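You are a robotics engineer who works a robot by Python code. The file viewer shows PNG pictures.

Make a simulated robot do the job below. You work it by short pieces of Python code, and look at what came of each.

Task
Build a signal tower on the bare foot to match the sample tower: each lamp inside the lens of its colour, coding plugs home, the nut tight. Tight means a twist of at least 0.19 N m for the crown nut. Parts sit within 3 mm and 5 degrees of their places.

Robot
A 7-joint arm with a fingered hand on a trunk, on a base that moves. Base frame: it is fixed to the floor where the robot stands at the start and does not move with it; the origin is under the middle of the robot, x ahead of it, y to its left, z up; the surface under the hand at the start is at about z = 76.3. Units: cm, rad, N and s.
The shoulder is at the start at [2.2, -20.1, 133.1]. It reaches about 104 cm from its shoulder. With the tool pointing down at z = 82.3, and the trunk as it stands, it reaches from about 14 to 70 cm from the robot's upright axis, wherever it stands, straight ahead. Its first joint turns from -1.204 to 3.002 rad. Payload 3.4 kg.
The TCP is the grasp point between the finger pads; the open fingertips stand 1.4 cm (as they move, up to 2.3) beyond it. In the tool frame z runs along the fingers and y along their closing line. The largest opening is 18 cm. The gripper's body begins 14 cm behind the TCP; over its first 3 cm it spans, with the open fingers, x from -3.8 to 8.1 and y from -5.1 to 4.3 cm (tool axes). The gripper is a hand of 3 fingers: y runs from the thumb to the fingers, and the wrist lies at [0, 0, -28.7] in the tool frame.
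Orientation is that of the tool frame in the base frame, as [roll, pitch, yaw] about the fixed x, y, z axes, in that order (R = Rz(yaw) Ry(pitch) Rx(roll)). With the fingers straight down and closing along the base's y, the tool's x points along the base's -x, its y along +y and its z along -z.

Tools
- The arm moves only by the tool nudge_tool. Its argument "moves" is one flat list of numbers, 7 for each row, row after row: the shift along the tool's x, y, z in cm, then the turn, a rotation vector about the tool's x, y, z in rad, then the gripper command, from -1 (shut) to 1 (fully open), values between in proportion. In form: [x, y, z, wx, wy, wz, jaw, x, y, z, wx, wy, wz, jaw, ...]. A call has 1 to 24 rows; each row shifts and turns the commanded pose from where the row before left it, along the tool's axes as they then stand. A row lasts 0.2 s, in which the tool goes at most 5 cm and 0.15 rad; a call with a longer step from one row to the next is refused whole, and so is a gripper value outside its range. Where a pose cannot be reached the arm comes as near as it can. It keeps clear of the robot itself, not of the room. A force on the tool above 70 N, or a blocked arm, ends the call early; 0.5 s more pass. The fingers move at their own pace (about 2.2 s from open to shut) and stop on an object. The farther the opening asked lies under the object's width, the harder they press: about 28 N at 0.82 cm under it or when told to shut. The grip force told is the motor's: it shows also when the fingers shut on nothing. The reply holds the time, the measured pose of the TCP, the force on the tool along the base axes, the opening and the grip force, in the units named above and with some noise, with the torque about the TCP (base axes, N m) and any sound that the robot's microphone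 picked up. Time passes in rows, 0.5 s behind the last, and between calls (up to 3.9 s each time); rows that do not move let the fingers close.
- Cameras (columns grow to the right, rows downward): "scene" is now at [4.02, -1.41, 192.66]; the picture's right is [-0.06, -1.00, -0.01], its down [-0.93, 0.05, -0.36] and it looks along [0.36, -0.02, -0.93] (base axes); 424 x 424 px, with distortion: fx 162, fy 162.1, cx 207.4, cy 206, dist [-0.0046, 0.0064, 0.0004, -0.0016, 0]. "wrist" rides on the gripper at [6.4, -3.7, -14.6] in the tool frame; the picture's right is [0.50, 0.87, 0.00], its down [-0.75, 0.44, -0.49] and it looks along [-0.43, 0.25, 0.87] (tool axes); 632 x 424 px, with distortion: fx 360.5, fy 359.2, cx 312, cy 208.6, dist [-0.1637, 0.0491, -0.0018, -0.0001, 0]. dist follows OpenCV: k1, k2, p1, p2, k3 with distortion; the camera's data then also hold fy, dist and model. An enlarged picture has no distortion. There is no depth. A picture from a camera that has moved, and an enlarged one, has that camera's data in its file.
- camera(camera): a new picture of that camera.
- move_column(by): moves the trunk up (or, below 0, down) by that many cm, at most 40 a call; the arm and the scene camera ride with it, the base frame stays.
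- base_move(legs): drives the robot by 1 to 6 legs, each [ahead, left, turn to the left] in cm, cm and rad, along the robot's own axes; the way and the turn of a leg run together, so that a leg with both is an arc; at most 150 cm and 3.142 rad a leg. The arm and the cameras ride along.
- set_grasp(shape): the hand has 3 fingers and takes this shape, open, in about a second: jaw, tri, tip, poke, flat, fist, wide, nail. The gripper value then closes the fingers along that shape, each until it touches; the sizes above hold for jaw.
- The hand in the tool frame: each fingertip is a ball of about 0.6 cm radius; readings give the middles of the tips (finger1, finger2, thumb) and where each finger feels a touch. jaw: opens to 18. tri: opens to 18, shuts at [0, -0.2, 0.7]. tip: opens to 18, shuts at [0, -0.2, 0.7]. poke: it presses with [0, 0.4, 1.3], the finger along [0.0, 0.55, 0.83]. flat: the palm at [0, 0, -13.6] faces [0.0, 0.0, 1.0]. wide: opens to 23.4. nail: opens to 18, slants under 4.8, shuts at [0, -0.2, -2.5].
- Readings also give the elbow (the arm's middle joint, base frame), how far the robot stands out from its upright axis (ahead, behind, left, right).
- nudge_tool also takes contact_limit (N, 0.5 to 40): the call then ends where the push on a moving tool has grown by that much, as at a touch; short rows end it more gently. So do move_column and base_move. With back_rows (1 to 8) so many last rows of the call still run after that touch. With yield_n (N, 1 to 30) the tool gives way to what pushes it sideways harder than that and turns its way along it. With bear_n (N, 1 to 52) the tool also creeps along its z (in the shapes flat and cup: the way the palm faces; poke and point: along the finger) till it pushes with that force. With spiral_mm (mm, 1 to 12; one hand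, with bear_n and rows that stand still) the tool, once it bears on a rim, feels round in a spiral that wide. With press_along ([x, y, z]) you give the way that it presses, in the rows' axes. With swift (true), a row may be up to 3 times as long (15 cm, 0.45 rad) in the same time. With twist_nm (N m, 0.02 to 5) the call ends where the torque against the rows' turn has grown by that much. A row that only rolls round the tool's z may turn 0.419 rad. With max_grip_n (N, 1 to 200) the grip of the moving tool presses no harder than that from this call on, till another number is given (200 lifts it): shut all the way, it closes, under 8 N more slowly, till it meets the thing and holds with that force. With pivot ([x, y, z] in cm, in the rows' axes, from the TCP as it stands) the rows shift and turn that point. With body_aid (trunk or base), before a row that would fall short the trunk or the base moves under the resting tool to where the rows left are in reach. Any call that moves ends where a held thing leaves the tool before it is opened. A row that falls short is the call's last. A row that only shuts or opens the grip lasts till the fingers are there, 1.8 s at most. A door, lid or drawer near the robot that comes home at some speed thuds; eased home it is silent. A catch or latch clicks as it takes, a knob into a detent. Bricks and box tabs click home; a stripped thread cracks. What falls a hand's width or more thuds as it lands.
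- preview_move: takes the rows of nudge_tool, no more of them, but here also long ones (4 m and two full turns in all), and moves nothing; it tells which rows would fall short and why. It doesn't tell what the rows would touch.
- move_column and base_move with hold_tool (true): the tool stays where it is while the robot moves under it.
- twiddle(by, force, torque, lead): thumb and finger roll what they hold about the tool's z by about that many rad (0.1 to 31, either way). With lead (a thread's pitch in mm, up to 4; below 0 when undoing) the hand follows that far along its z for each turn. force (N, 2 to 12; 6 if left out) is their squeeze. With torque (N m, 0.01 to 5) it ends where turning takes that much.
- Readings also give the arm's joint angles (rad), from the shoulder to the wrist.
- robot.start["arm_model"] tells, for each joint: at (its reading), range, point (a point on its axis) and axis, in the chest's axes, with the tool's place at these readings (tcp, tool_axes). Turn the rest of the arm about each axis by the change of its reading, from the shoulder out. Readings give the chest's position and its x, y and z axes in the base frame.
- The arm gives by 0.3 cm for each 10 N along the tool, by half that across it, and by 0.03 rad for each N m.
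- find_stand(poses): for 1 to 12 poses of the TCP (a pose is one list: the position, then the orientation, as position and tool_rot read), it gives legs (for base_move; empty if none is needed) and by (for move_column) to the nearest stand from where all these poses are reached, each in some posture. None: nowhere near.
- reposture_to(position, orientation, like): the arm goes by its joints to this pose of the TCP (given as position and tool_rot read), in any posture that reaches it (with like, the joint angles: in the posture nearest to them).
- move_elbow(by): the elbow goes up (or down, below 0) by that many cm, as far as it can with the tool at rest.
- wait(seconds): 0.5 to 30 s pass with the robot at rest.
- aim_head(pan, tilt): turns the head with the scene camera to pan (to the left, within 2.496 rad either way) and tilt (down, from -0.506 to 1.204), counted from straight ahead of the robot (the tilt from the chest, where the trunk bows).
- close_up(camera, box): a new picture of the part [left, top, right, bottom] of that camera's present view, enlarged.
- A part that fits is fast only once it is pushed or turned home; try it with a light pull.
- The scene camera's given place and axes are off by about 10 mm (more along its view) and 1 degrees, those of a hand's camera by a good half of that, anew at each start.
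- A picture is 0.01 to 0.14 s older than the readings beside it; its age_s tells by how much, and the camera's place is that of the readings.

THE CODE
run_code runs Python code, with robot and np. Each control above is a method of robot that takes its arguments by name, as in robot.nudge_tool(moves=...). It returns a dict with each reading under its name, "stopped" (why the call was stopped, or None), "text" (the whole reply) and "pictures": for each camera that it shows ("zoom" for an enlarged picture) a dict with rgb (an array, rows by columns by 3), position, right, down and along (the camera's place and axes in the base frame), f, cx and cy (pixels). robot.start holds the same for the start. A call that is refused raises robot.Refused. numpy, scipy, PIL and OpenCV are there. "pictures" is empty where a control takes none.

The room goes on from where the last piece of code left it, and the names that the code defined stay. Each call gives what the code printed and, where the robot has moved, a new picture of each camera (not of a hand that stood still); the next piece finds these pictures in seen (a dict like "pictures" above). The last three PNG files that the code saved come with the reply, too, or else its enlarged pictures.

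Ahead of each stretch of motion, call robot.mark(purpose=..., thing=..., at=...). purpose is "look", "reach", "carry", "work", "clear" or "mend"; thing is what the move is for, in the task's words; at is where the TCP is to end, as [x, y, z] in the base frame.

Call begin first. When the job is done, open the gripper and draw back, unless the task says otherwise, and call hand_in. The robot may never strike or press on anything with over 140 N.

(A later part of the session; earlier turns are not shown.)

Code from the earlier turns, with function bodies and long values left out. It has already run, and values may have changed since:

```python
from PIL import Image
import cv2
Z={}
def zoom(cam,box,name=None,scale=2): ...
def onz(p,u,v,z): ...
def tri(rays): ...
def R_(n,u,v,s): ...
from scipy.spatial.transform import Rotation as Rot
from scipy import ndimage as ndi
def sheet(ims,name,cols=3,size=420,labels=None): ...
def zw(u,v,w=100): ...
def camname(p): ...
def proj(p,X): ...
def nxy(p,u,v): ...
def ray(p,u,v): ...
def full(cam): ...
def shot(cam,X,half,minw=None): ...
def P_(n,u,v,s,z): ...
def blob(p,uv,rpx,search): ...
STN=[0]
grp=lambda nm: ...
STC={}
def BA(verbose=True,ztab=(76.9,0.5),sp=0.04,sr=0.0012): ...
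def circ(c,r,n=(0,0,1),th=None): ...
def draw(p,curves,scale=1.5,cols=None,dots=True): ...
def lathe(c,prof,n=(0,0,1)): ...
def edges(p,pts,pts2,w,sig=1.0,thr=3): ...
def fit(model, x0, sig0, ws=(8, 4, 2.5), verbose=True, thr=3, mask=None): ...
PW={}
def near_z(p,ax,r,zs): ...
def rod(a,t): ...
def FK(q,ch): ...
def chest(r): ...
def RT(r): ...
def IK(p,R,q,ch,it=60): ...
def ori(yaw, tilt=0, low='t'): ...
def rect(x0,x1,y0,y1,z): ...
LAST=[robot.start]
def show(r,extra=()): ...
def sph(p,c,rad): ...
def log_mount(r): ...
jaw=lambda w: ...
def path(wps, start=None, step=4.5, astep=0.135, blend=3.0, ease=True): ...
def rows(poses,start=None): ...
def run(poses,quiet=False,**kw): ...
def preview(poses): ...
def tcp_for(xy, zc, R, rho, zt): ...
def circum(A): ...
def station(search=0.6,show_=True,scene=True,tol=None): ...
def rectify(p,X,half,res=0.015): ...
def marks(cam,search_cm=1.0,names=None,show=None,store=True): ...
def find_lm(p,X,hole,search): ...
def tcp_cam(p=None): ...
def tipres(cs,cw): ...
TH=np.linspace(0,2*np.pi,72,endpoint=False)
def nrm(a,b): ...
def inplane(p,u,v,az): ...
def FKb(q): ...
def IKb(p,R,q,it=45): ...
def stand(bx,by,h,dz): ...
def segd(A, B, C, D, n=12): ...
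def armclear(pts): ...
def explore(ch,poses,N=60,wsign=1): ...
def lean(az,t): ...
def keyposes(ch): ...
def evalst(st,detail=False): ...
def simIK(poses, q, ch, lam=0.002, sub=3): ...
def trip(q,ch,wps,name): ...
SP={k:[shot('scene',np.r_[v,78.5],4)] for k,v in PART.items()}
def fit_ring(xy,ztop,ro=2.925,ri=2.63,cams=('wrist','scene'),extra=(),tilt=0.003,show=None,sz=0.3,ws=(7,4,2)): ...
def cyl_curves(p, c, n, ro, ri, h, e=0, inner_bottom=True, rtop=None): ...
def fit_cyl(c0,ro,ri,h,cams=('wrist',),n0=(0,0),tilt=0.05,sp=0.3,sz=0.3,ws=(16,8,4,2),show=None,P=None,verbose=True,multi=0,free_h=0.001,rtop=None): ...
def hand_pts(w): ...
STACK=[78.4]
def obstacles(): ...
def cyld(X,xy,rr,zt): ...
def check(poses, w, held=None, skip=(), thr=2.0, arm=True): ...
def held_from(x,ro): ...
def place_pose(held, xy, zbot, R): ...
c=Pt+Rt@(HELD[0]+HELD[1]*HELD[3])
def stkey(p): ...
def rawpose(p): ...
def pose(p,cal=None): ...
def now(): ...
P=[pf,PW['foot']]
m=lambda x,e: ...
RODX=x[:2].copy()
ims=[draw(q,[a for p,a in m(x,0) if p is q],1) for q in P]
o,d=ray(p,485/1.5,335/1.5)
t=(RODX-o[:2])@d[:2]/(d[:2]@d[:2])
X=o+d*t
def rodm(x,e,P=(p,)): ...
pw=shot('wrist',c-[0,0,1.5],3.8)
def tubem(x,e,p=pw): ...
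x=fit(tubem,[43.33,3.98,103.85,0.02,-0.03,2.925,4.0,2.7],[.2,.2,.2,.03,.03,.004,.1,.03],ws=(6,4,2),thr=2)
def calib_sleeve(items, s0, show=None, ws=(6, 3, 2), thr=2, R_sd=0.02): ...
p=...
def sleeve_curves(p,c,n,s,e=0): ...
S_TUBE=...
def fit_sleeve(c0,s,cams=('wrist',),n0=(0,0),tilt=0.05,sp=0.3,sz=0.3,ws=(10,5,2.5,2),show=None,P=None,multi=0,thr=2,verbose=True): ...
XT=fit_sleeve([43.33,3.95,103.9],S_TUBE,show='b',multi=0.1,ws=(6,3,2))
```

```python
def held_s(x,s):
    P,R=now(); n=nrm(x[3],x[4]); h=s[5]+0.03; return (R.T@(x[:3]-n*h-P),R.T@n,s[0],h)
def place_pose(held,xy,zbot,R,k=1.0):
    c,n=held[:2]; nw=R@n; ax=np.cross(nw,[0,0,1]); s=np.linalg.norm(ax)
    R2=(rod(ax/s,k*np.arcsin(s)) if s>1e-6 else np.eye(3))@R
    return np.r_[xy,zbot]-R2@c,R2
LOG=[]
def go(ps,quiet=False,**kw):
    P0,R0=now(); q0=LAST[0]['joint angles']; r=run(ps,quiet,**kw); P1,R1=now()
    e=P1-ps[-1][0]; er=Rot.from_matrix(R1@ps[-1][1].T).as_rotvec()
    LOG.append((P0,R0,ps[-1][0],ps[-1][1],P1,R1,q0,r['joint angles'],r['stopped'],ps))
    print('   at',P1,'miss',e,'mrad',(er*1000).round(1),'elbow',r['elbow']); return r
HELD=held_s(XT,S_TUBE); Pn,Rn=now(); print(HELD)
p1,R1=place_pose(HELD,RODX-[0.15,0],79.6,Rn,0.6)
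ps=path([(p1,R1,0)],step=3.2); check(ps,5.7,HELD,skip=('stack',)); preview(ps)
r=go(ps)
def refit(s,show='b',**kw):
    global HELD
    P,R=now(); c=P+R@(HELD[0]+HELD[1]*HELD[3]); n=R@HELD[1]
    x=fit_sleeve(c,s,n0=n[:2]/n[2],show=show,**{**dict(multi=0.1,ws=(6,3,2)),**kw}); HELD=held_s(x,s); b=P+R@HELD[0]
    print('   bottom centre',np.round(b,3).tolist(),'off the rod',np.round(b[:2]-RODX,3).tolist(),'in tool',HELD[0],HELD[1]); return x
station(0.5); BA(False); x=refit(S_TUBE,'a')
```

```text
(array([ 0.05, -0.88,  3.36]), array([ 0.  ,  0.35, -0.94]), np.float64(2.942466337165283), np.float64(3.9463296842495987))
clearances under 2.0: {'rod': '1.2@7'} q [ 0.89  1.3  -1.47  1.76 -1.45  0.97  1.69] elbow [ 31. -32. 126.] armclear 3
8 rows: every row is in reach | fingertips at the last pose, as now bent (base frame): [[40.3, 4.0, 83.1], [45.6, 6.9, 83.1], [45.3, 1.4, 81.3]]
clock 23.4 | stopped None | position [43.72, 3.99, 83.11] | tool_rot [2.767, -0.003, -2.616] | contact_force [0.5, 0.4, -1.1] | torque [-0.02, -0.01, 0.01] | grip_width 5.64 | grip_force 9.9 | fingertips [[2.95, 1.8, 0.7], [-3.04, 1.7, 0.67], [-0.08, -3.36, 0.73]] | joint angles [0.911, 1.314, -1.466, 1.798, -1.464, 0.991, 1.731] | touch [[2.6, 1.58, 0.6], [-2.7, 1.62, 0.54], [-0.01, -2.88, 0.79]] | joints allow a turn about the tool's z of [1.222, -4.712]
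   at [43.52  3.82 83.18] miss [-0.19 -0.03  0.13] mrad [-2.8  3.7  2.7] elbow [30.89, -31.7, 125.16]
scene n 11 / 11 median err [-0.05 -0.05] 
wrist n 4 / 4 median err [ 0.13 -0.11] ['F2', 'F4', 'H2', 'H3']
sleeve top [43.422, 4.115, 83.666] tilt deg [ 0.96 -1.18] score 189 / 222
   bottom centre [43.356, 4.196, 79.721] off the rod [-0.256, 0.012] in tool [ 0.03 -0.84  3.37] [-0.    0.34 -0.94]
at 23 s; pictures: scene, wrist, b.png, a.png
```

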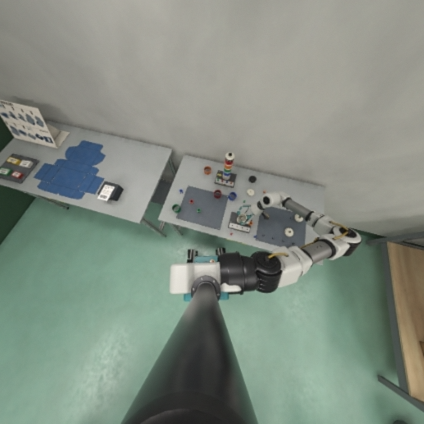

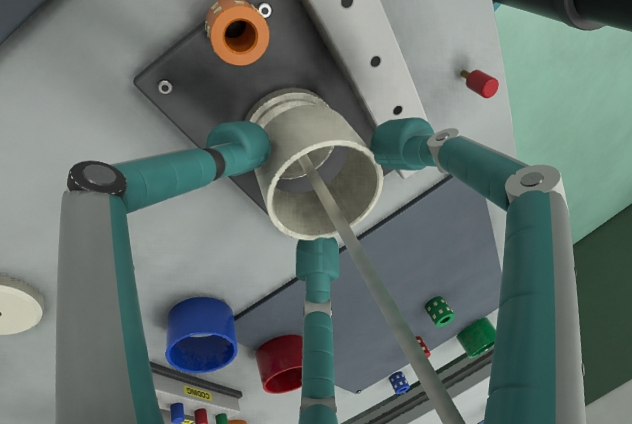

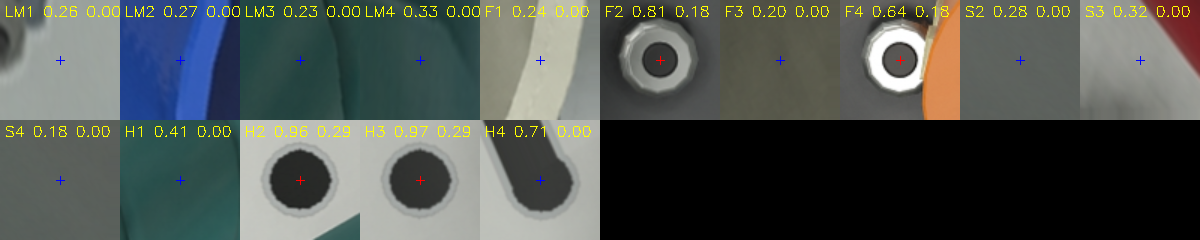

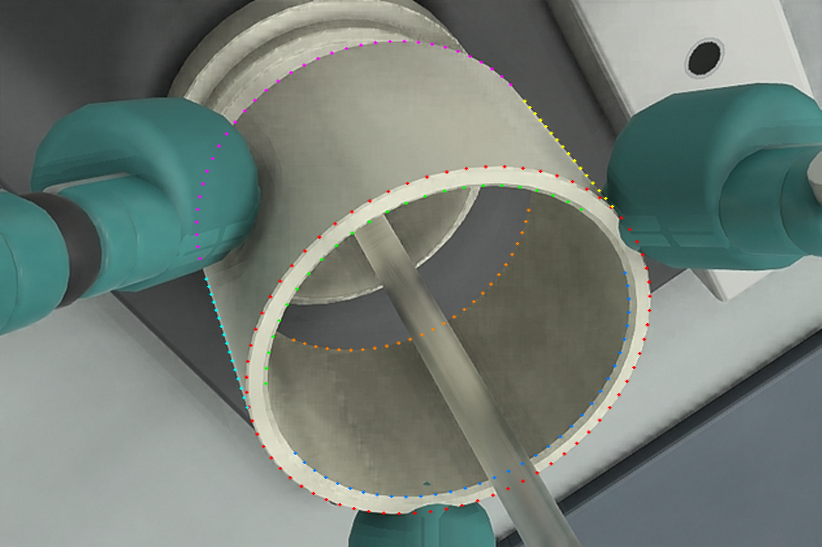

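```python
def rebuild(): BA(False,sp=0.07,sr=0.0025)
rebuild(); print(STC[(STN[0],'wrist')]); x=refit(S_TUBE,None)
Pn,Rn=now()
p1,R1=place_pose(HELD,RODX,78.8,Rn,0.5); p2=p1-[0,0,1.25]
ps=path([(p1,R1,0)],step=0.5,ease=False)+path([(p2,R1,0)],start=(p1,R1),step=0.25,ease=False)
r=go(ps,contact_limit=4)
station(0.5,False); rebuild(); x=refit(S_TUBE,'a')
```

```text
[-0.   -0.    0.   -0.06  0.03  0.01]
sleeve top [43.434, 4.107, 83.676] tilt deg [ 0.89 -1.22] score 187 / 222
   bottom centre [43.373, 4.191, 79.731] off the rod [-0.239, 0.007] in tool [ 0.03 -0.84  3.37] [-0.    0.34 -0.94]
clock 25.8 | stopped stopped in row 8: the force on the tool changed by as much as was asked; the commanded pose now lies on the row's line, as far along as the tool got | position [44.23, 3.74, 81.3] | tool_rot [2.776, 0.003, -2.614] | contact_force [-1.0, 0.1, 0.5] | torque [-0.01, 0.01, -0.01] | grip_width 5.61 | grip_force 9.8 | fingertips [[3.03, 1.93, 0.75], [-2.98, 1.96, 0.68], [0.02, -3.2, 0.61]] | joint angles [0.888, 1.288, -1.473, 1.765, -1.484, 0.963, 1.723] | touch [[2.71, 1.7, 0.66], [-2.65, 1.72, 0.64], [0.03, -2.82, 0.73]] | joints allow a turn about the tool's z of [1.222, -4.712] | stopped in row 8 the force on the tool changed by as much as was asked; the commanded pose now lies on the row's line, as far along as the tool got
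   at [44.05  3.78 81.29] miss [ 0.21 -0.08  0.29] mrad [ 3.8 -0.6 -0.1] elbow [31.2, -31.32, 124.43]
scene n 11 / 11 median err [-0.01 -0.06] 
wrist n 4 / 4 median err [-0.08  0.04] ['F2', 'F4', 'H3', 'H4']
sleeve top [43.672, 4.101, 81.836] tilt deg [ 0.53 -0.81] score 174 / 222
   bottom centre [43.636, 4.157, 77.89] off the rod [0.024, -0.028] in tool [ 0.12 -0.75  3.35] [-0.    0.34 -0.94]
at 26 s; pictures: scene, wrist, a.png
```

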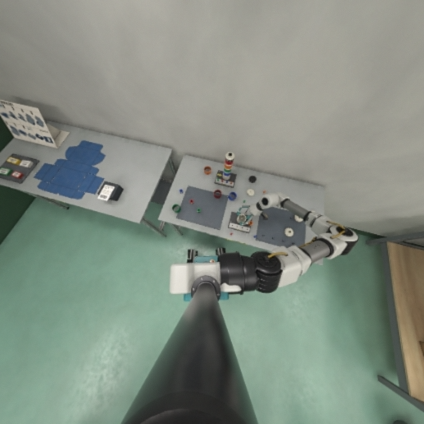

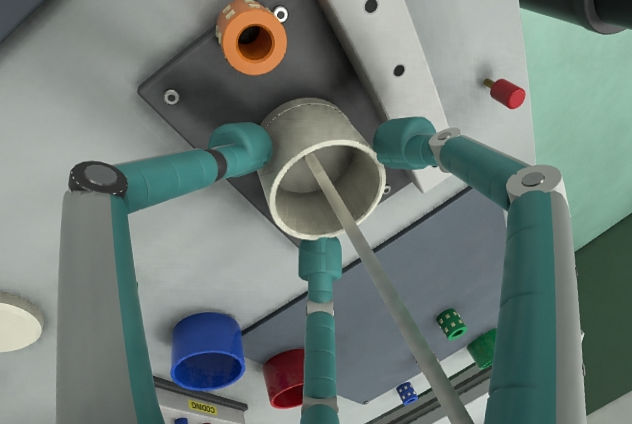

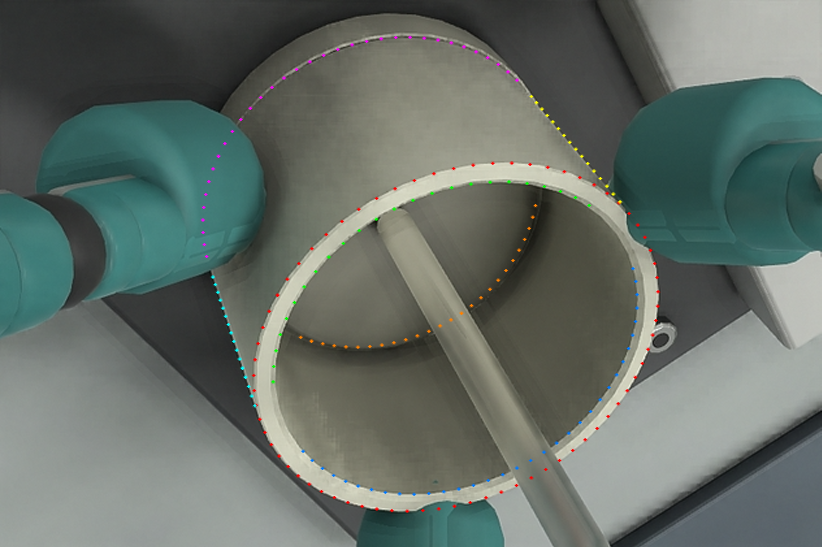

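```python
pa,pb,pc=PW['disc'],Z['discB_w'],Z['w4']
prof=[(2.94,76.85),(2.94,77.85),(2.6,77.85),(2.46,78.35),(0.6,78.35),(0.6,79.4),(0.33,79.4)]
Image.fromarray(np.hstack([draw(pa,lathe([44.9,-30.6,0],prof),1.5),draw(pb,lathe([57.85,-36.1,0],prof),1.5)])).save('a.png')
def up(p,box,s): return cv2.resize(p['rgb'][box[1]:box[3],box[0]:box[2]],None,fx=s,fy=s,interpolation=cv2.INTER_CUBIC)
gam=lambda im,g=0.55:(255*(im/255.)**g).astype(np.uint8)
Image.fromarray(np.hstack([gam(up(pa,(250,150,390,290),4.5)),gam(up(pb,(220,130,360,270),4.5)),gam(up(pc,(60,180,200,320),4.5))])).save('b.png')
```

```text
at 26 s; pictures: a.png, b.png
```

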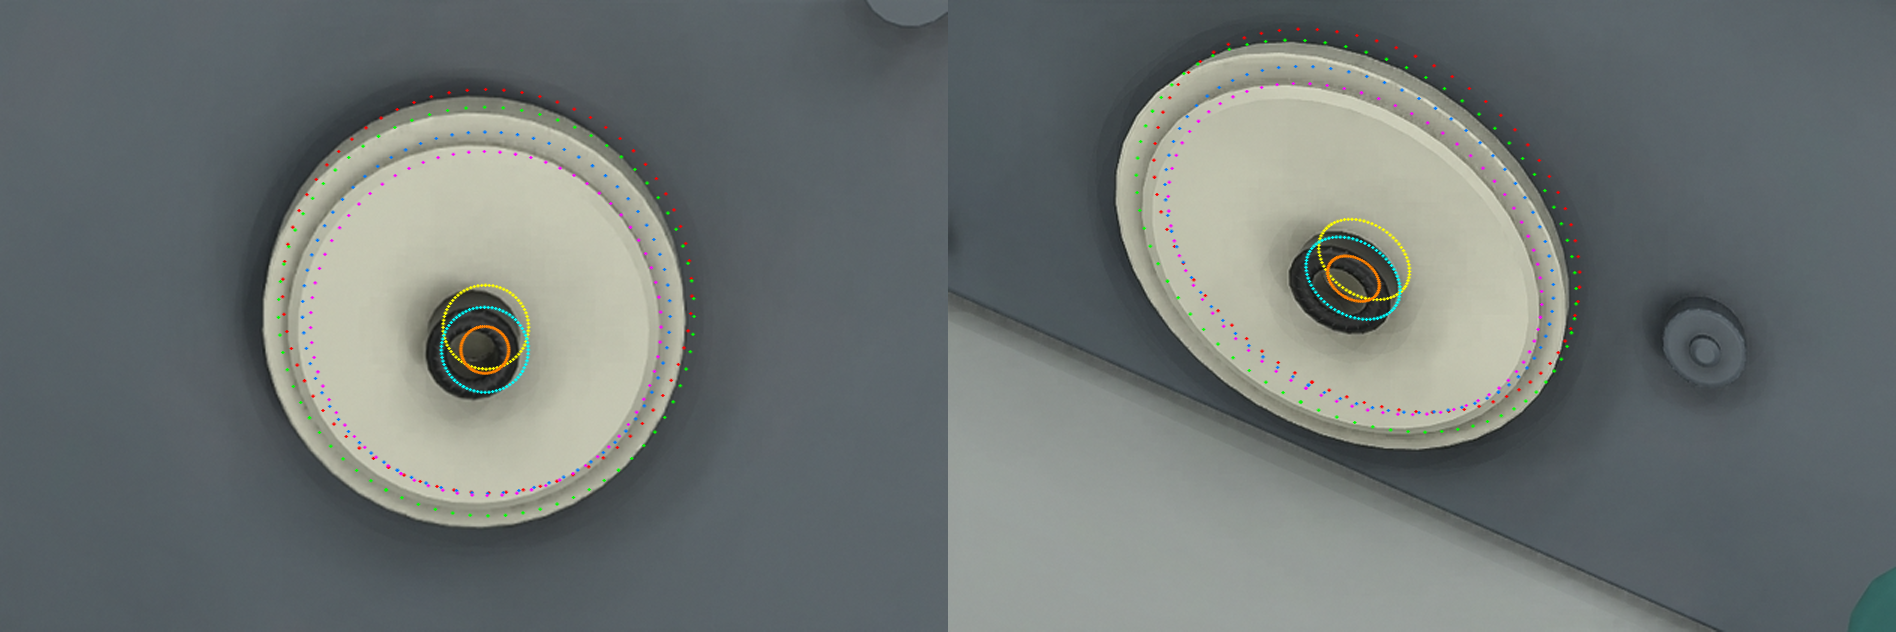

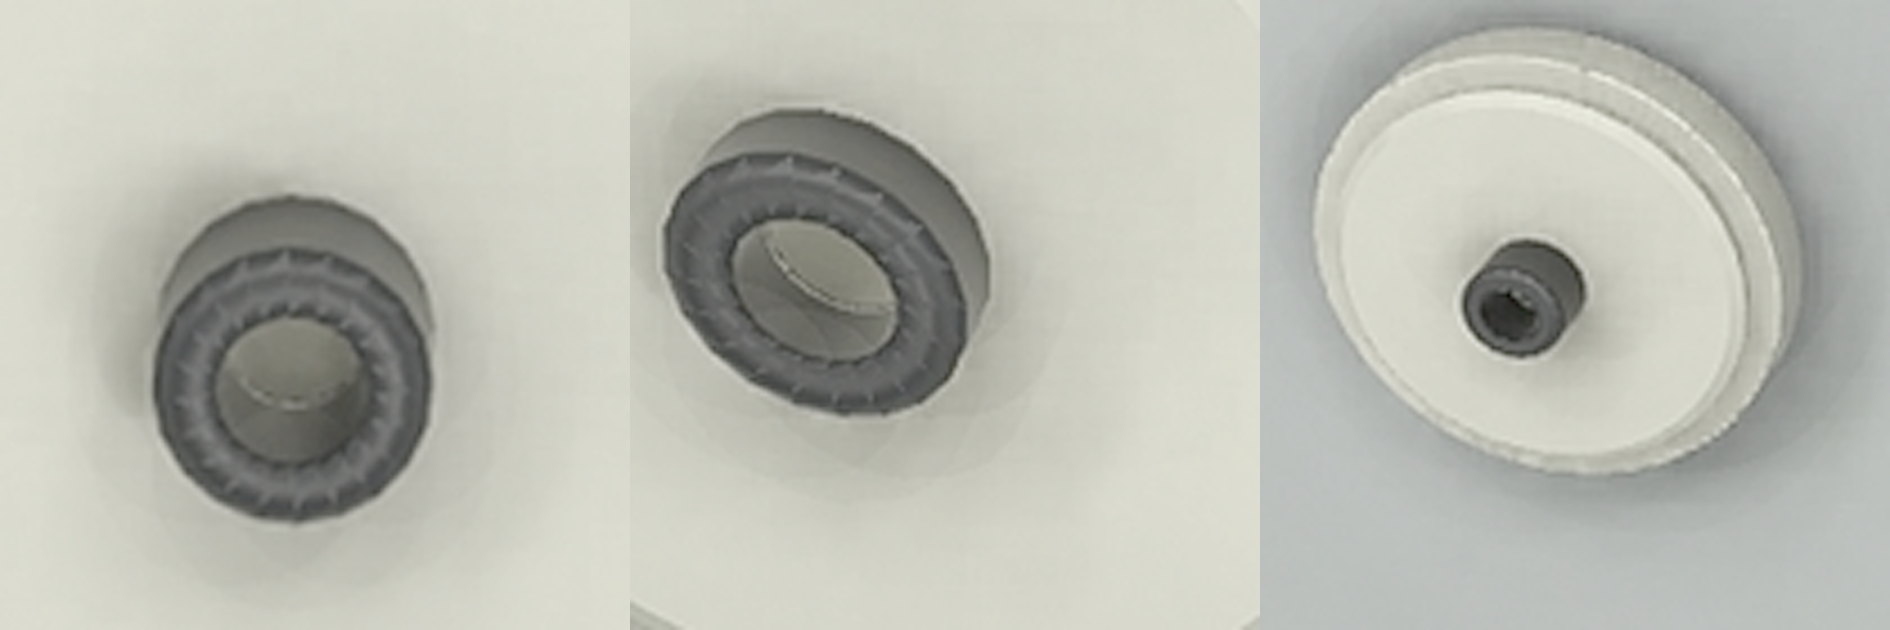

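```python
def disc_curves(p,c,n,s,e=0,parts='all'):
    # c: centre of the flange's top; s=(R,hf,rs,hs,rh,hh,rb)
    R,hf,rs,hs,rh,hh,rb=s
    o,_=pose(p); v=o-c; a=v-n*(v@n); D=np.linalg.norm(a); a/=D; b=np.cross(n,a)
    ring=lambda cc,r,th: cc+r*(np.outer(np.cos(th+e),a)+np.outer(np.sin(th+e),b))
    near=np.linspace(-1.15,1.15,26)
    out=[ring(c,R,TH),ring(c-n*hf,R,near),ring(c+n*hs,rs,TH)]
    if rh: out+=[ring(c+n*hs,rh,near[::2]),ring(c+n*hh,rh,np.pi+np.linspace(-1.5,1.5,20))]
    if rb: out+=[ring(c+n*(hh-0.03),rb,TH[::3])]
    return out
items=[(pa,0),(pb,1),(pc,0),(pc,1),(pc,2)]
for p,_ in items: p.pop('stk',None)
C0=[[44.95,-30.75,77.95],[58.0,-36.25,77.95],[64.3,-46.5,77.6]]
def m(x,e): return [(p,a) for p,i in items for a in disc_curves(p,x[7+3*i:10+3*i],np.array([0,0,1.]),x[:7],e)]
# rough centres from the hub's top first
for i,(p,u,v) in enumerate([(pa,472/1.5,355/1.5),(pb,(1340-948)/1.5,287/1.5),(pc,175/1.5,371/1.5)]):
    C0[i][:2]=onz(p,u,v,C0[i][2]+1.55)[:2]
print(C0)
x=fit(m,np.r_[2.94,0.95,2.46,0.5,0.62,1.55,0.35,np.ravel(C0)],[.01,.1,.03,.1,.03,.2,.02]+[.2,.2,.2]*3,ws=(4,3,2),thr=1.5)
S_DISC=x[:7]; print(S_DISC)
Image.fromarray(np.hstack([draw(q,[a for p,a in m(x,0) if p is q],1.5) for q in (pa,pb)])).save('a.png')
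Image.fromarray(draw(pc,[a for p,a in m(x,0) if p is pc],2)).save('b.png')
DISC={'discC':x[7:10],'discB':x[10:13],'discA':x[13:16]}
```

```text
[[np.float64(45.026393220878255), np.float64(-30.719249783194456), 77.95], [np.float64(58.04419378288831), np.float64(-36.19342652840739), 77.95], [np.float64(63.99994536941317), np.float64(-46.468459558082195), 77.6]]
fit [2.981, 0.878, 2.461, 0.449, 0.634, 1.396, 0.34, 45.066, -30.706, 77.948, 58.145, -36.188, 78.018, 64.329, -46.54, 77.507] n 1033 in 996 med 0.22
[2.98 0.88 2.46 0.45 0.63 1.4  0.34]
at 26 s; pictures: a.png, b.png
```

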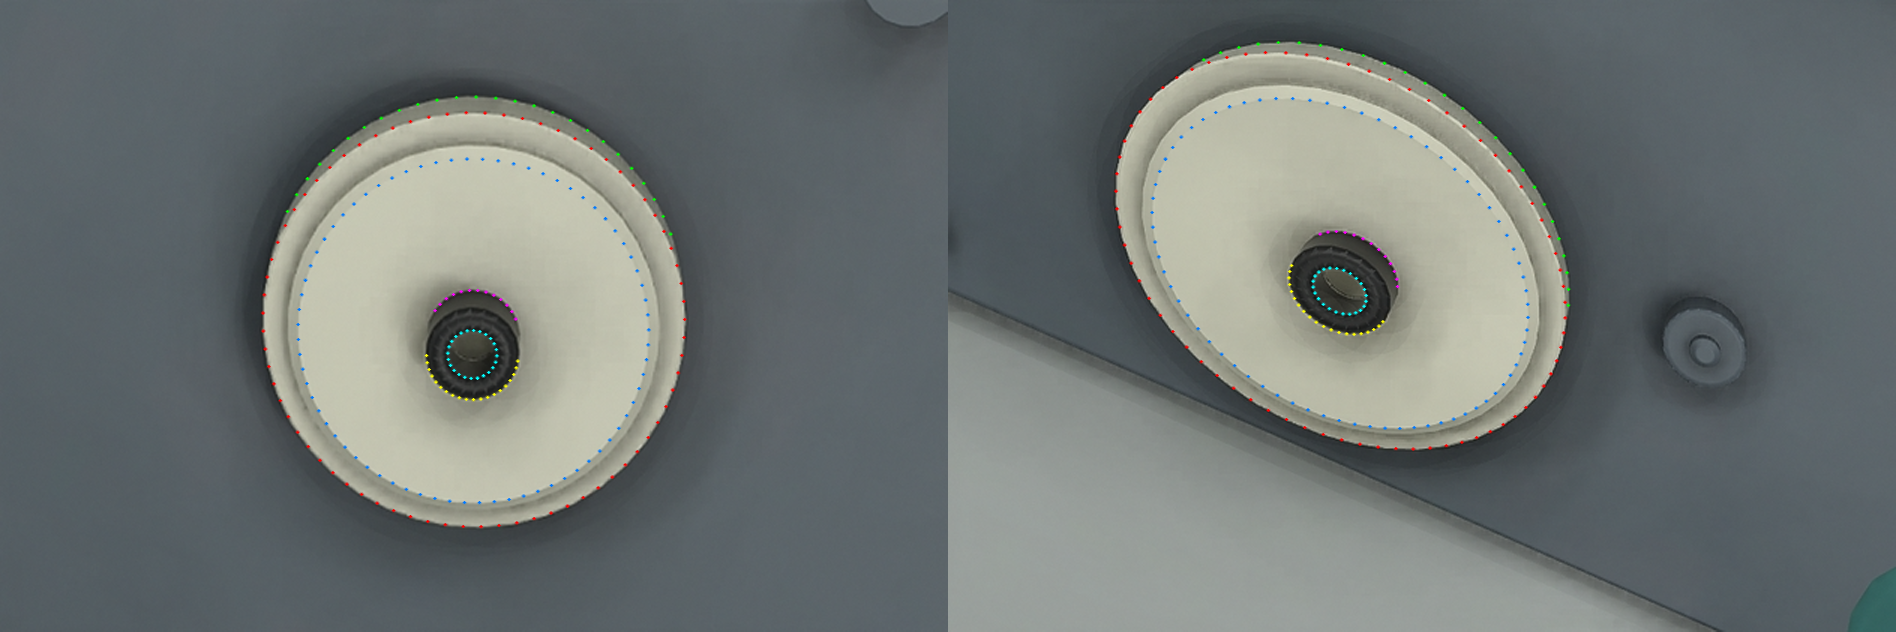

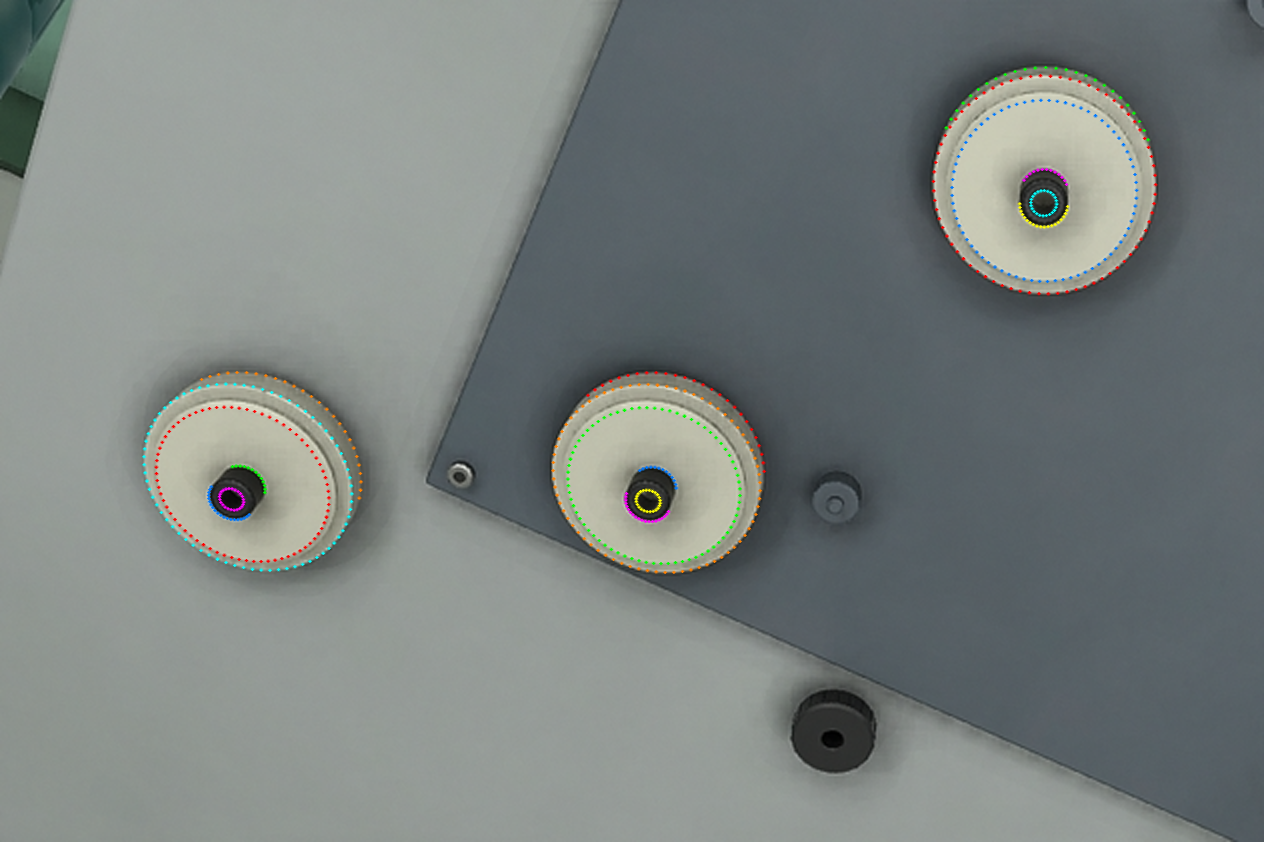

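```python
STACK[0]=81.8
def leave(w_open,rise,out,R=None):
    # open, rise a little, and slip off the rod through the gap between the two high fingers
    Pn,Rn=now(); u=-Rn[:2,2]; u/=np.linalg.norm(u)
    return Pn,Rn,np.r_[u,0],[(Pn+[0,0,rise],Rn,w_open),(Pn+np.r_[u*out,rise+2.5],Rn,w_open)]
Pn,Rn,u,wl=leave(7.6,3.2,10)
Rd=ori(15,8,'t'); hovD=tcp_for(DISC['discB'][:2],82.3,Rd,2.0,0.75)
ps=[(Pn,Rn,7.6)]+path(wl+[(hovD+[0,0,4],Rd,2.8),(hovD,Rd,2.8)],blend=2.5)
check(ps,7.6); preview(ps)
robot.mark(purpose='clear',thing='base tube',at=wl[-1][0].tolist())
r=run(ps[:1],max_grip_n=10)
robot.mark(purpose='reach',thing='first lamp disc',at=(hovD-[0,0,3.2]).tolist())
r=go(ps[1:])
station(0.5,False); rebuild()
Pt,Rt=now(); tips=np.array(r['fingertips'])@Rt.T+Pt
p=shot('wrist',Pt,4.5); Image.fromarray(draw(p,[sph(p,t,0.6) for t in tips],2)).save('a.png')
p=shot('scene',Pt,5); Image.fromarray(draw(p,[sph(p,t,0.6) for t in tips],2.5)).save('b.png')
```

```text
clearances under 2.0: {'rod': '1.2@0', 'stack': '0.5@1', 'lampO': '1.8@0'} q [ 0.85  1.43 -1.46  0.88 -1.1   1.13  0.95] elbow [ 28. -34. 128.] armclear 2
14 rows: every row is in reach | fingertips at the last pose, as now bent (base frame): [[54.8, -35.1, 82.7], [60.5, -33.6, 82.8], [59.0, -39.2, 82.1]]
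clock 27.1 | stopped None | position [44.26, 3.77, 81.29] | tool_rot [2.775, 0.004, -2.617] | contact_force [-0.7, 0.7, 0.4] | torque [-0.01, 0.01, -0.03] | grip_width 7.5 | grip_force 0.1 | fingertips [[3.83, 2.22, 0.66], [-3.84, 2.22, 0.63], [-0.06, -4.41, 0.73]] | joint angles [0.887, 1.29, -1.473, 1.765, -1.484, 0.962, 1.721] | mean force [-0.24, -0.28, 0.27] | joints allow a turn about the tool's z of [1.222, -4.712]
clock 30.3 | stopped None | position [58.05, -36.29, 83.16] | tool_rot [3.006, 0.003, -2.883] | contact_force [-0.3, 0.2, 0.2] | torque [0.03, 0.01, -0.01] | grip_width 2.87 | grip_force 0.0 | fingertips [[1.71, 0.94, 0.7], [-1.69, 0.97, 0.62], [-0.07, -2.11, 0.72]] | joint angles [0.775, 1.466, -1.356, 0.955, -1.143, 1.114, 1.0] | joints allow a turn about the tool's z of [1.92, -3.84]
   at [ 58.1  -36.32  83.1 ] miss [-0.08 -0.02  0.06] mrad [-4.7 -5.5 -4. ] elbow [26.78, -35.04, 128.31]
scene n 10 / 10 median err [ 0.   -0.03] 
wrist n 2 / 2 median err [-0.04  0.06] ['RM1', 'F2']
at 30 s; pictures: scene, wrist, a.png, b.png
```

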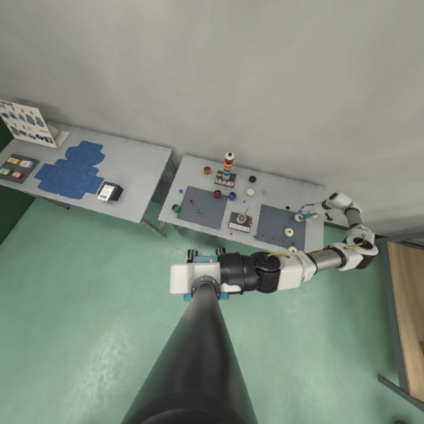

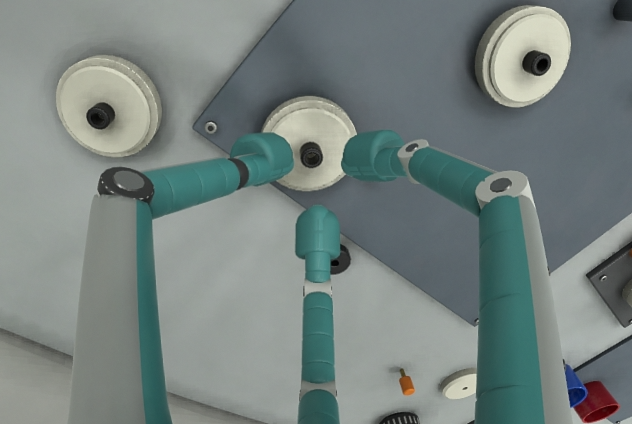

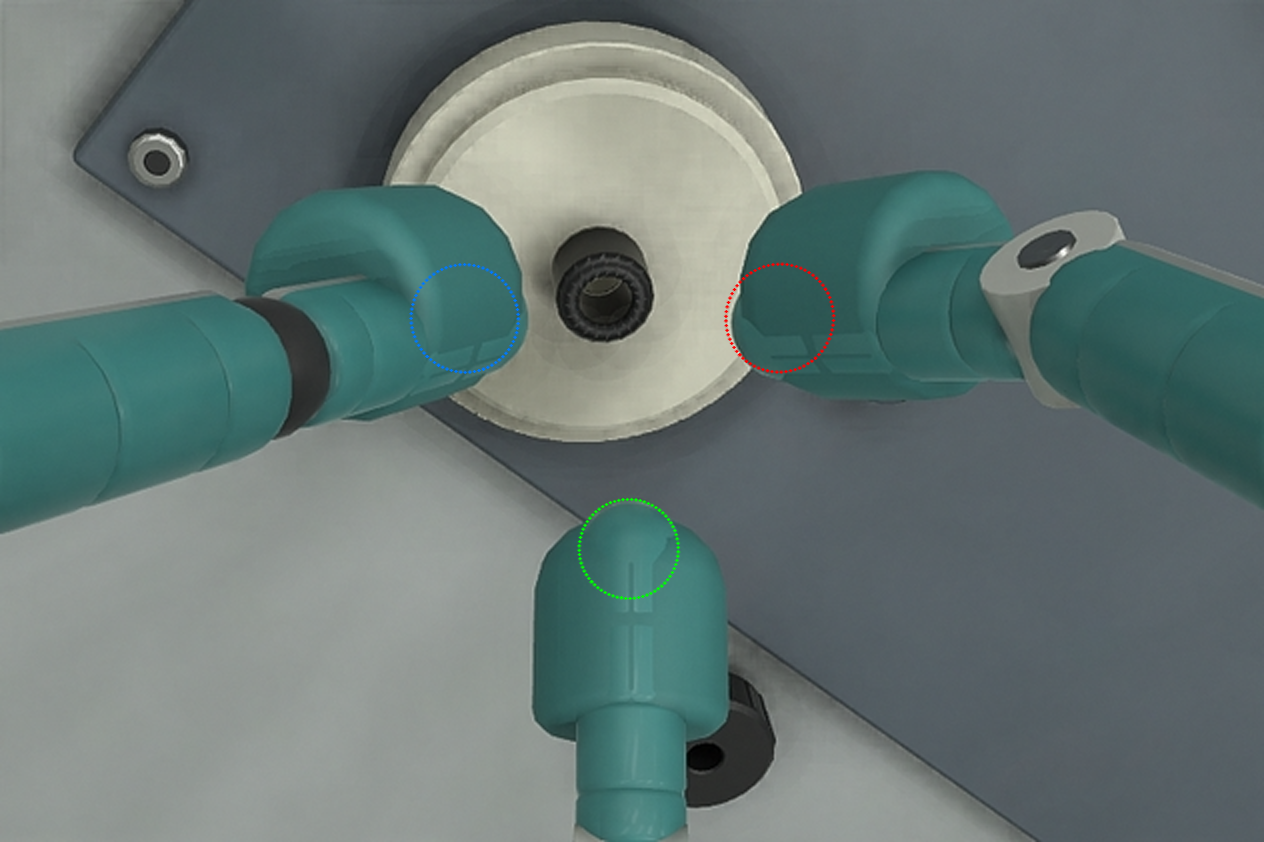

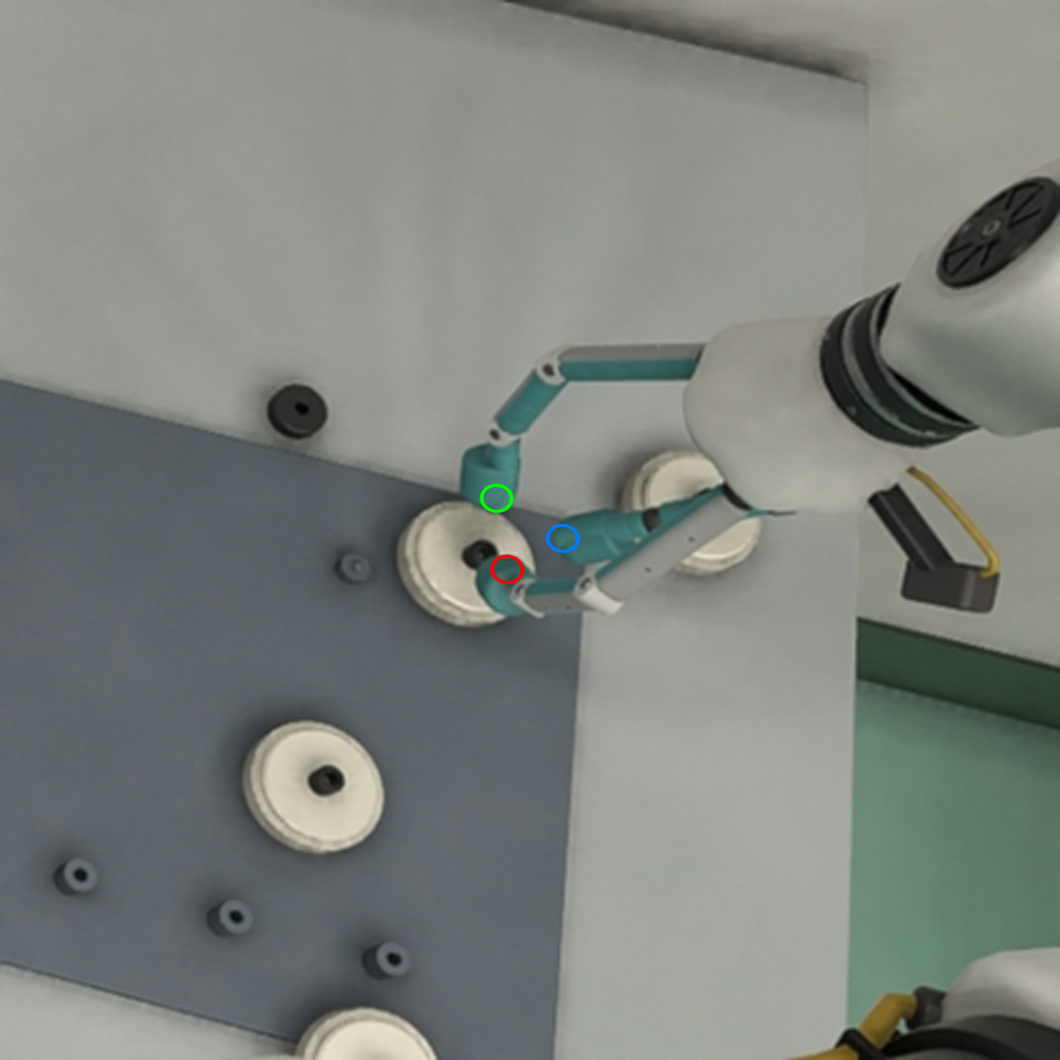

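```python
def finger_mask(p,e):
    if p['cam']!='wrist': return np.ones(len(e),bool)
    if 'teal' not in p:
        g=p['rgb'].astype(int); hsv=cv2.cvtColor(p['rgb'],cv2.COLOR_RGB2HSV)
        t=(hsv[...,0]>=82)&(hsv[...,0]<=94)&(hsv[...,1]>70); t=ndi.binary_opening(t,iterations=2)
        p['teal']=ndi.binary_dilation(t,iterations=5)
    H,W=p['teal'].shape; return ~p['teal'][np.clip(e[:,1].round().astype(int),0,H-1),np.clip(e[:,0].round().astype(int),0,W-1)]
def fit_part(curves,c0,s,half,cams=('wrist',),n0=(0,0),tilt=0.05,sp=0.3,sz=0.3,ws=(10,5,2.5,2),show=None,P=None,multi=0,thr=1.5,dz=0,verbose=True):
    P=P or [p for p in [shot(c,np.array(c0)+[0,0,dz],half,minw=40) for c in cams] if p is not None]
    for p in P: p['ws']=0.4 if p['cam']=='scene' else 1
    m=lambda x,e:[(p,a) for p in P for a in curves(p,x[:3],nrm(x[3],x[4]),s,e)]
    def score(x):
        tot=0
        for (p,a),(_,b) in zip(m(x,0),m(x,1e-3)):
            e,nr,ok=edges(p,a,b,3,thr=thr); tot+=(ok&finger_mask(p,e)&(np.linalg.norm(e-proj(p,a),axis=1)<1.0)).sum()
        return tot
    starts=[np.array(c0,float)]+([np.array(c0)+[multi*np.cos(t),multi*np.sin(t),0] for t in np.arange(6)*np.pi/3] if multi else [])
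    xs=[fit(m,[*c,*n0],[sp,sp,sz,tilt,tilt],ws=ws,verbose=False,thr=thr,mask=finger_mask) for c in starts]; sc=[score(x) for x in xs]; x=xs[int(np.argmax(sc))]
    if verbose: print('   part at',np.round(x[:3],3).tolist(),'tilt deg',np.degrees(x[3:5]),'score',max(sc),'/',sum(len(a) for p,a in m(x,0)))
    if show: Image.fromarray(np.hstack([draw(q,[a for p,a in m(x,0) if p is q],1.3)[:547] for q in P])).save(show+'.png')
    fit_part.P=P
    return x
x=fit_part(disc_curves,DISC['discB'],S_DISC,3.6,cams=('wrist','scene'),tilt=0.002,multi=0.1,ws=(6,3,2),show='a'); XD=x
ztop=x[2]+S_DISC[3]
g=tcp_for(x[:2],ztop+0.6+2.0*np.sin(np.radians(8)),Rd,2.0,0.7); print(g)
ps=path([(g+[0,0,1.6],Rd,2.8)],step=1,ease=False)+path([(g-[0,0,0.3],Rd,2.8)],start=(g+[0,0,1.6],Rd),step=0.3,ease=False)
r=go(ps,contact_limit=2.5)
Pt,Rt=now(); print(np.array(r['fingertips'])@Rt.T+Pt,ztop)
```

```text
part at [58.111, -36.15, 78.102] tilt deg [0.03 0.19] score 291 / 454
[ 58.14 -36.25  80.12]
clock 33.1 | stopped stopped in row 9: the force on the tool changed by as much as was asked; the commanded pose now lies on the row's line, as far along as the tool got | position [58.02, -36.01, 80.11] | tool_rot [3.0, -0.004, -2.879] | contact_force [0.2, 0.0, 0.9] | torque [-0.01, 0.0, 0.0] | grip_width 2.86 | grip_force 0.2 | fingertips [[1.71, 0.94, 0.7], [-1.69, 0.97, 0.62], [-0.05, -2.02, 0.63]] | joint angles [0.866, 1.419, -1.531, 0.897, -1.07, 1.072, 0.953] | touch [None, None, [-0.1, -2.26, 1.4]] | joints allow a turn about the tool's z of [2.094, -3.84] | stopped in row 9 the force on the tool changed by as much as was asked; the commanded pose now lies on the row's line, as far along as the tool got
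   at [ 58.15 -36.17  80.19] miss [0.01 0.09 0.37] mrad [-0.9  3.   0.9] elbow [27.84, -34.25, 126.95]
[[ 56.23 -35.62  79.63]
 [ 59.51 -34.72  79.7 ]
 [ 58.69 -38.    79.28]] 78.55072242927714
at 33 s; pictures: scene, wrist, a.png
```

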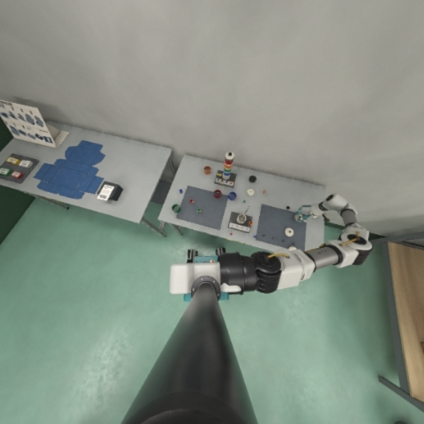

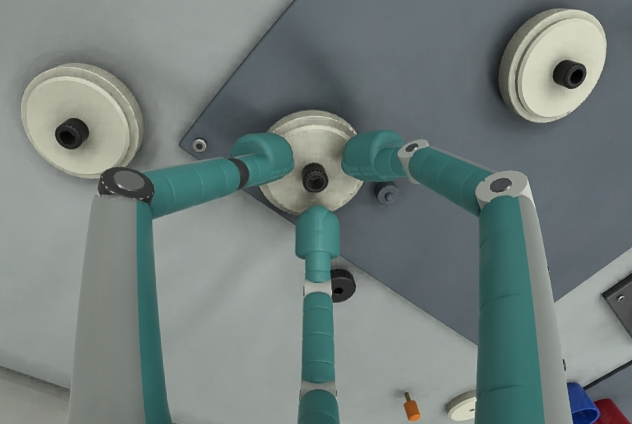

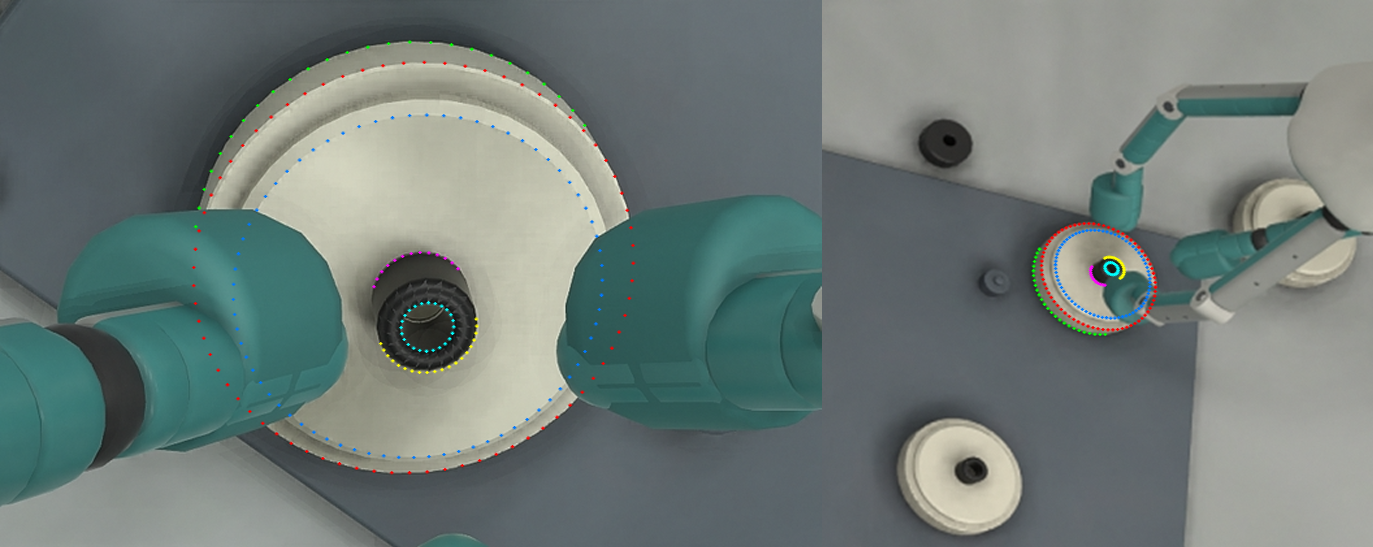

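```python
Pn,Rn=now()
x=fit_part(disc_curves,XD[:3],S_DISC,3.6,tilt=0.002,sz=0.05,ws=(6,3,2))
g=tcp_for(x[:2],0,Rn,1.1,0.68); g[2]=Pn[2]-0.17
r=go([(g,Rn,2.8),(g,Rn,0.0)],max_grip_n=8)
Pt,Rt=now()
x=fit_part(disc_curves,x[:3],S_DISC,3.6,tilt=0.03,sz=0.1,ws=(6,3,2),multi=0.1,show='a')
for key in ('fingertips','touch'):
    T=np.array([t for t in r[key] if t is not None])@Rt.T+Pt; print(key,'radius',np.linalg.norm(T[:,:2]-x[:2],axis=1),'over the disc top',T[:,2]-x[2]-S_DISC[3])
```

```text
part at [58.209, -36.133, 78.177] tilt deg [-0.    0.02] score 122 / 227
clock 34.4 | stopped None | position [58.22, -36.07, 79.93] | tool_rot [3.0, -0.004, -2.879] | contact_force [0.2, -0.1, 0.7] | torque [0.0, 0.0, 0.0] | grip_width 0.72 | grip_force 6.5 | fingertips [[1.13, 0.76, 0.73], [-1.31, 0.74, 0.84], [0.02, -0.67, 0.82]] | joint angles [0.864, 1.412, -1.531, 0.887, -1.066, 1.073, 0.948] | touch [None, None, [-0.2, -0.65, 1.24]] | joints allow a turn about the tool's z of [2.094, -3.84]
   at [ 58.12 -36.09  79.96] miss [-0.11  0.14 -0.06] mrad [2.5 0.6 3.7] elbow [28.51, -33.9, 126.51]
   part at [58.139, -36.026, 78.039] tilt deg [-1.36 -1.34] score 42 / 227
fingertips radius [1.41 1.5  0.61] over the disc top [0.86 0.74 0.57]
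touch radius [0.55] over the disc top [0.15]
at 34 s; pictures: scene, wrist, a.png
```

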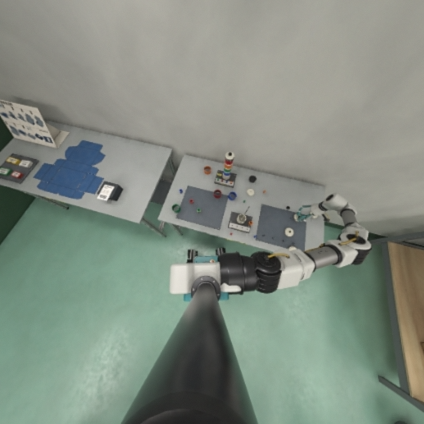

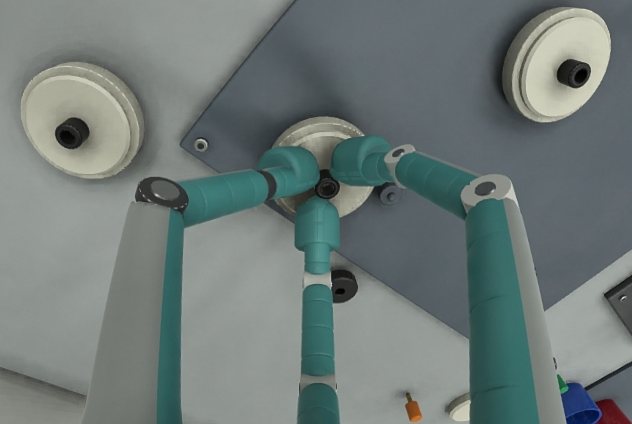

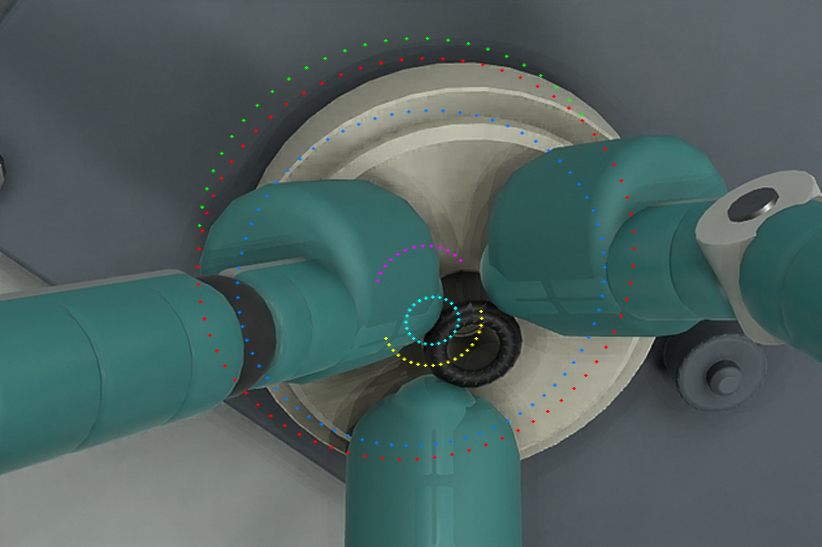

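```python
Pn,Rn=now()
c0=Pn+Rn@np.array([-0.05,0.75,0]); c0[2]=78.05
x=fit_part(disc_curves,c0,S_DISC,3.6,tilt=0.01,sz=0.1,ws=(10,5,3,2),multi=0.15); XD=x
def pinch_tcp(xy,zc,R,rho=4.1,zt=0.7,low='t'):
    mid={'t':[0,0.5*rho,zt],'1':[-0.433*rho,-0.25*rho,zt]}[low]
    return np.r_[xy,zc]-R@np.array(mid)
Rv=ori(15,0); g=pinch_tcp(x[:2],77.72,Rv)
robot.mark(purpose='mend',thing='first lamp disc',at=g.tolist())
ps=[(Pn+[0,0,0.4],Rn,8.4),(Pn+[0,0,0.6],Rn,8.4)]+path([(g+[0,0,2.3],Rv,8.4)],start=(Pn+[0,0,0.6],Rn),step=1.0,astep=0.06,ease=False)
r=go(ps,max_grip_n=10)
x=fit_part(disc_curves,x[:3],S_DISC,3.6,tilt=0.002,sz=0.1,ws=(10,5,3,2),multi=0.15,show='a'); XD=x
```

```text
part at [57.992, -35.431, 78.128] tilt deg [0.09 0.14] score 100 / 227
clock 36.0 | stopped None | position [58.69, -37.39, 80.81] | tool_rot [-3.14, -0.001, -2.883] | contact_force [-0.9, 0.0, 0.7] | torque [0.01, -0.01, 0.03] | grip_width 8.4 | grip_force 0.0 | fingertips [[4.15, 2.37, 0.73], [-4.16, 2.31, 0.65], [-0.04, -4.86, 0.63]] | joint angles [0.918, 1.459, -1.532, 1.016, -1.285, 1.009, 1.134] | joints allow a turn about the tool's z of [1.92, -4.014]
   at [ 58.68 -37.33  80.69] miss [ 0.16  0.08 -0.03] mrad [-0.4 -1.3 -3.5] elbow [27.5, -34.76, 127.99]
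   part at [58.15, -35.451, 78.057] tilt deg [ 0.02 -0.  ] score 213 / 227
at 36 s; pictures: scene, wrist, a.png
```

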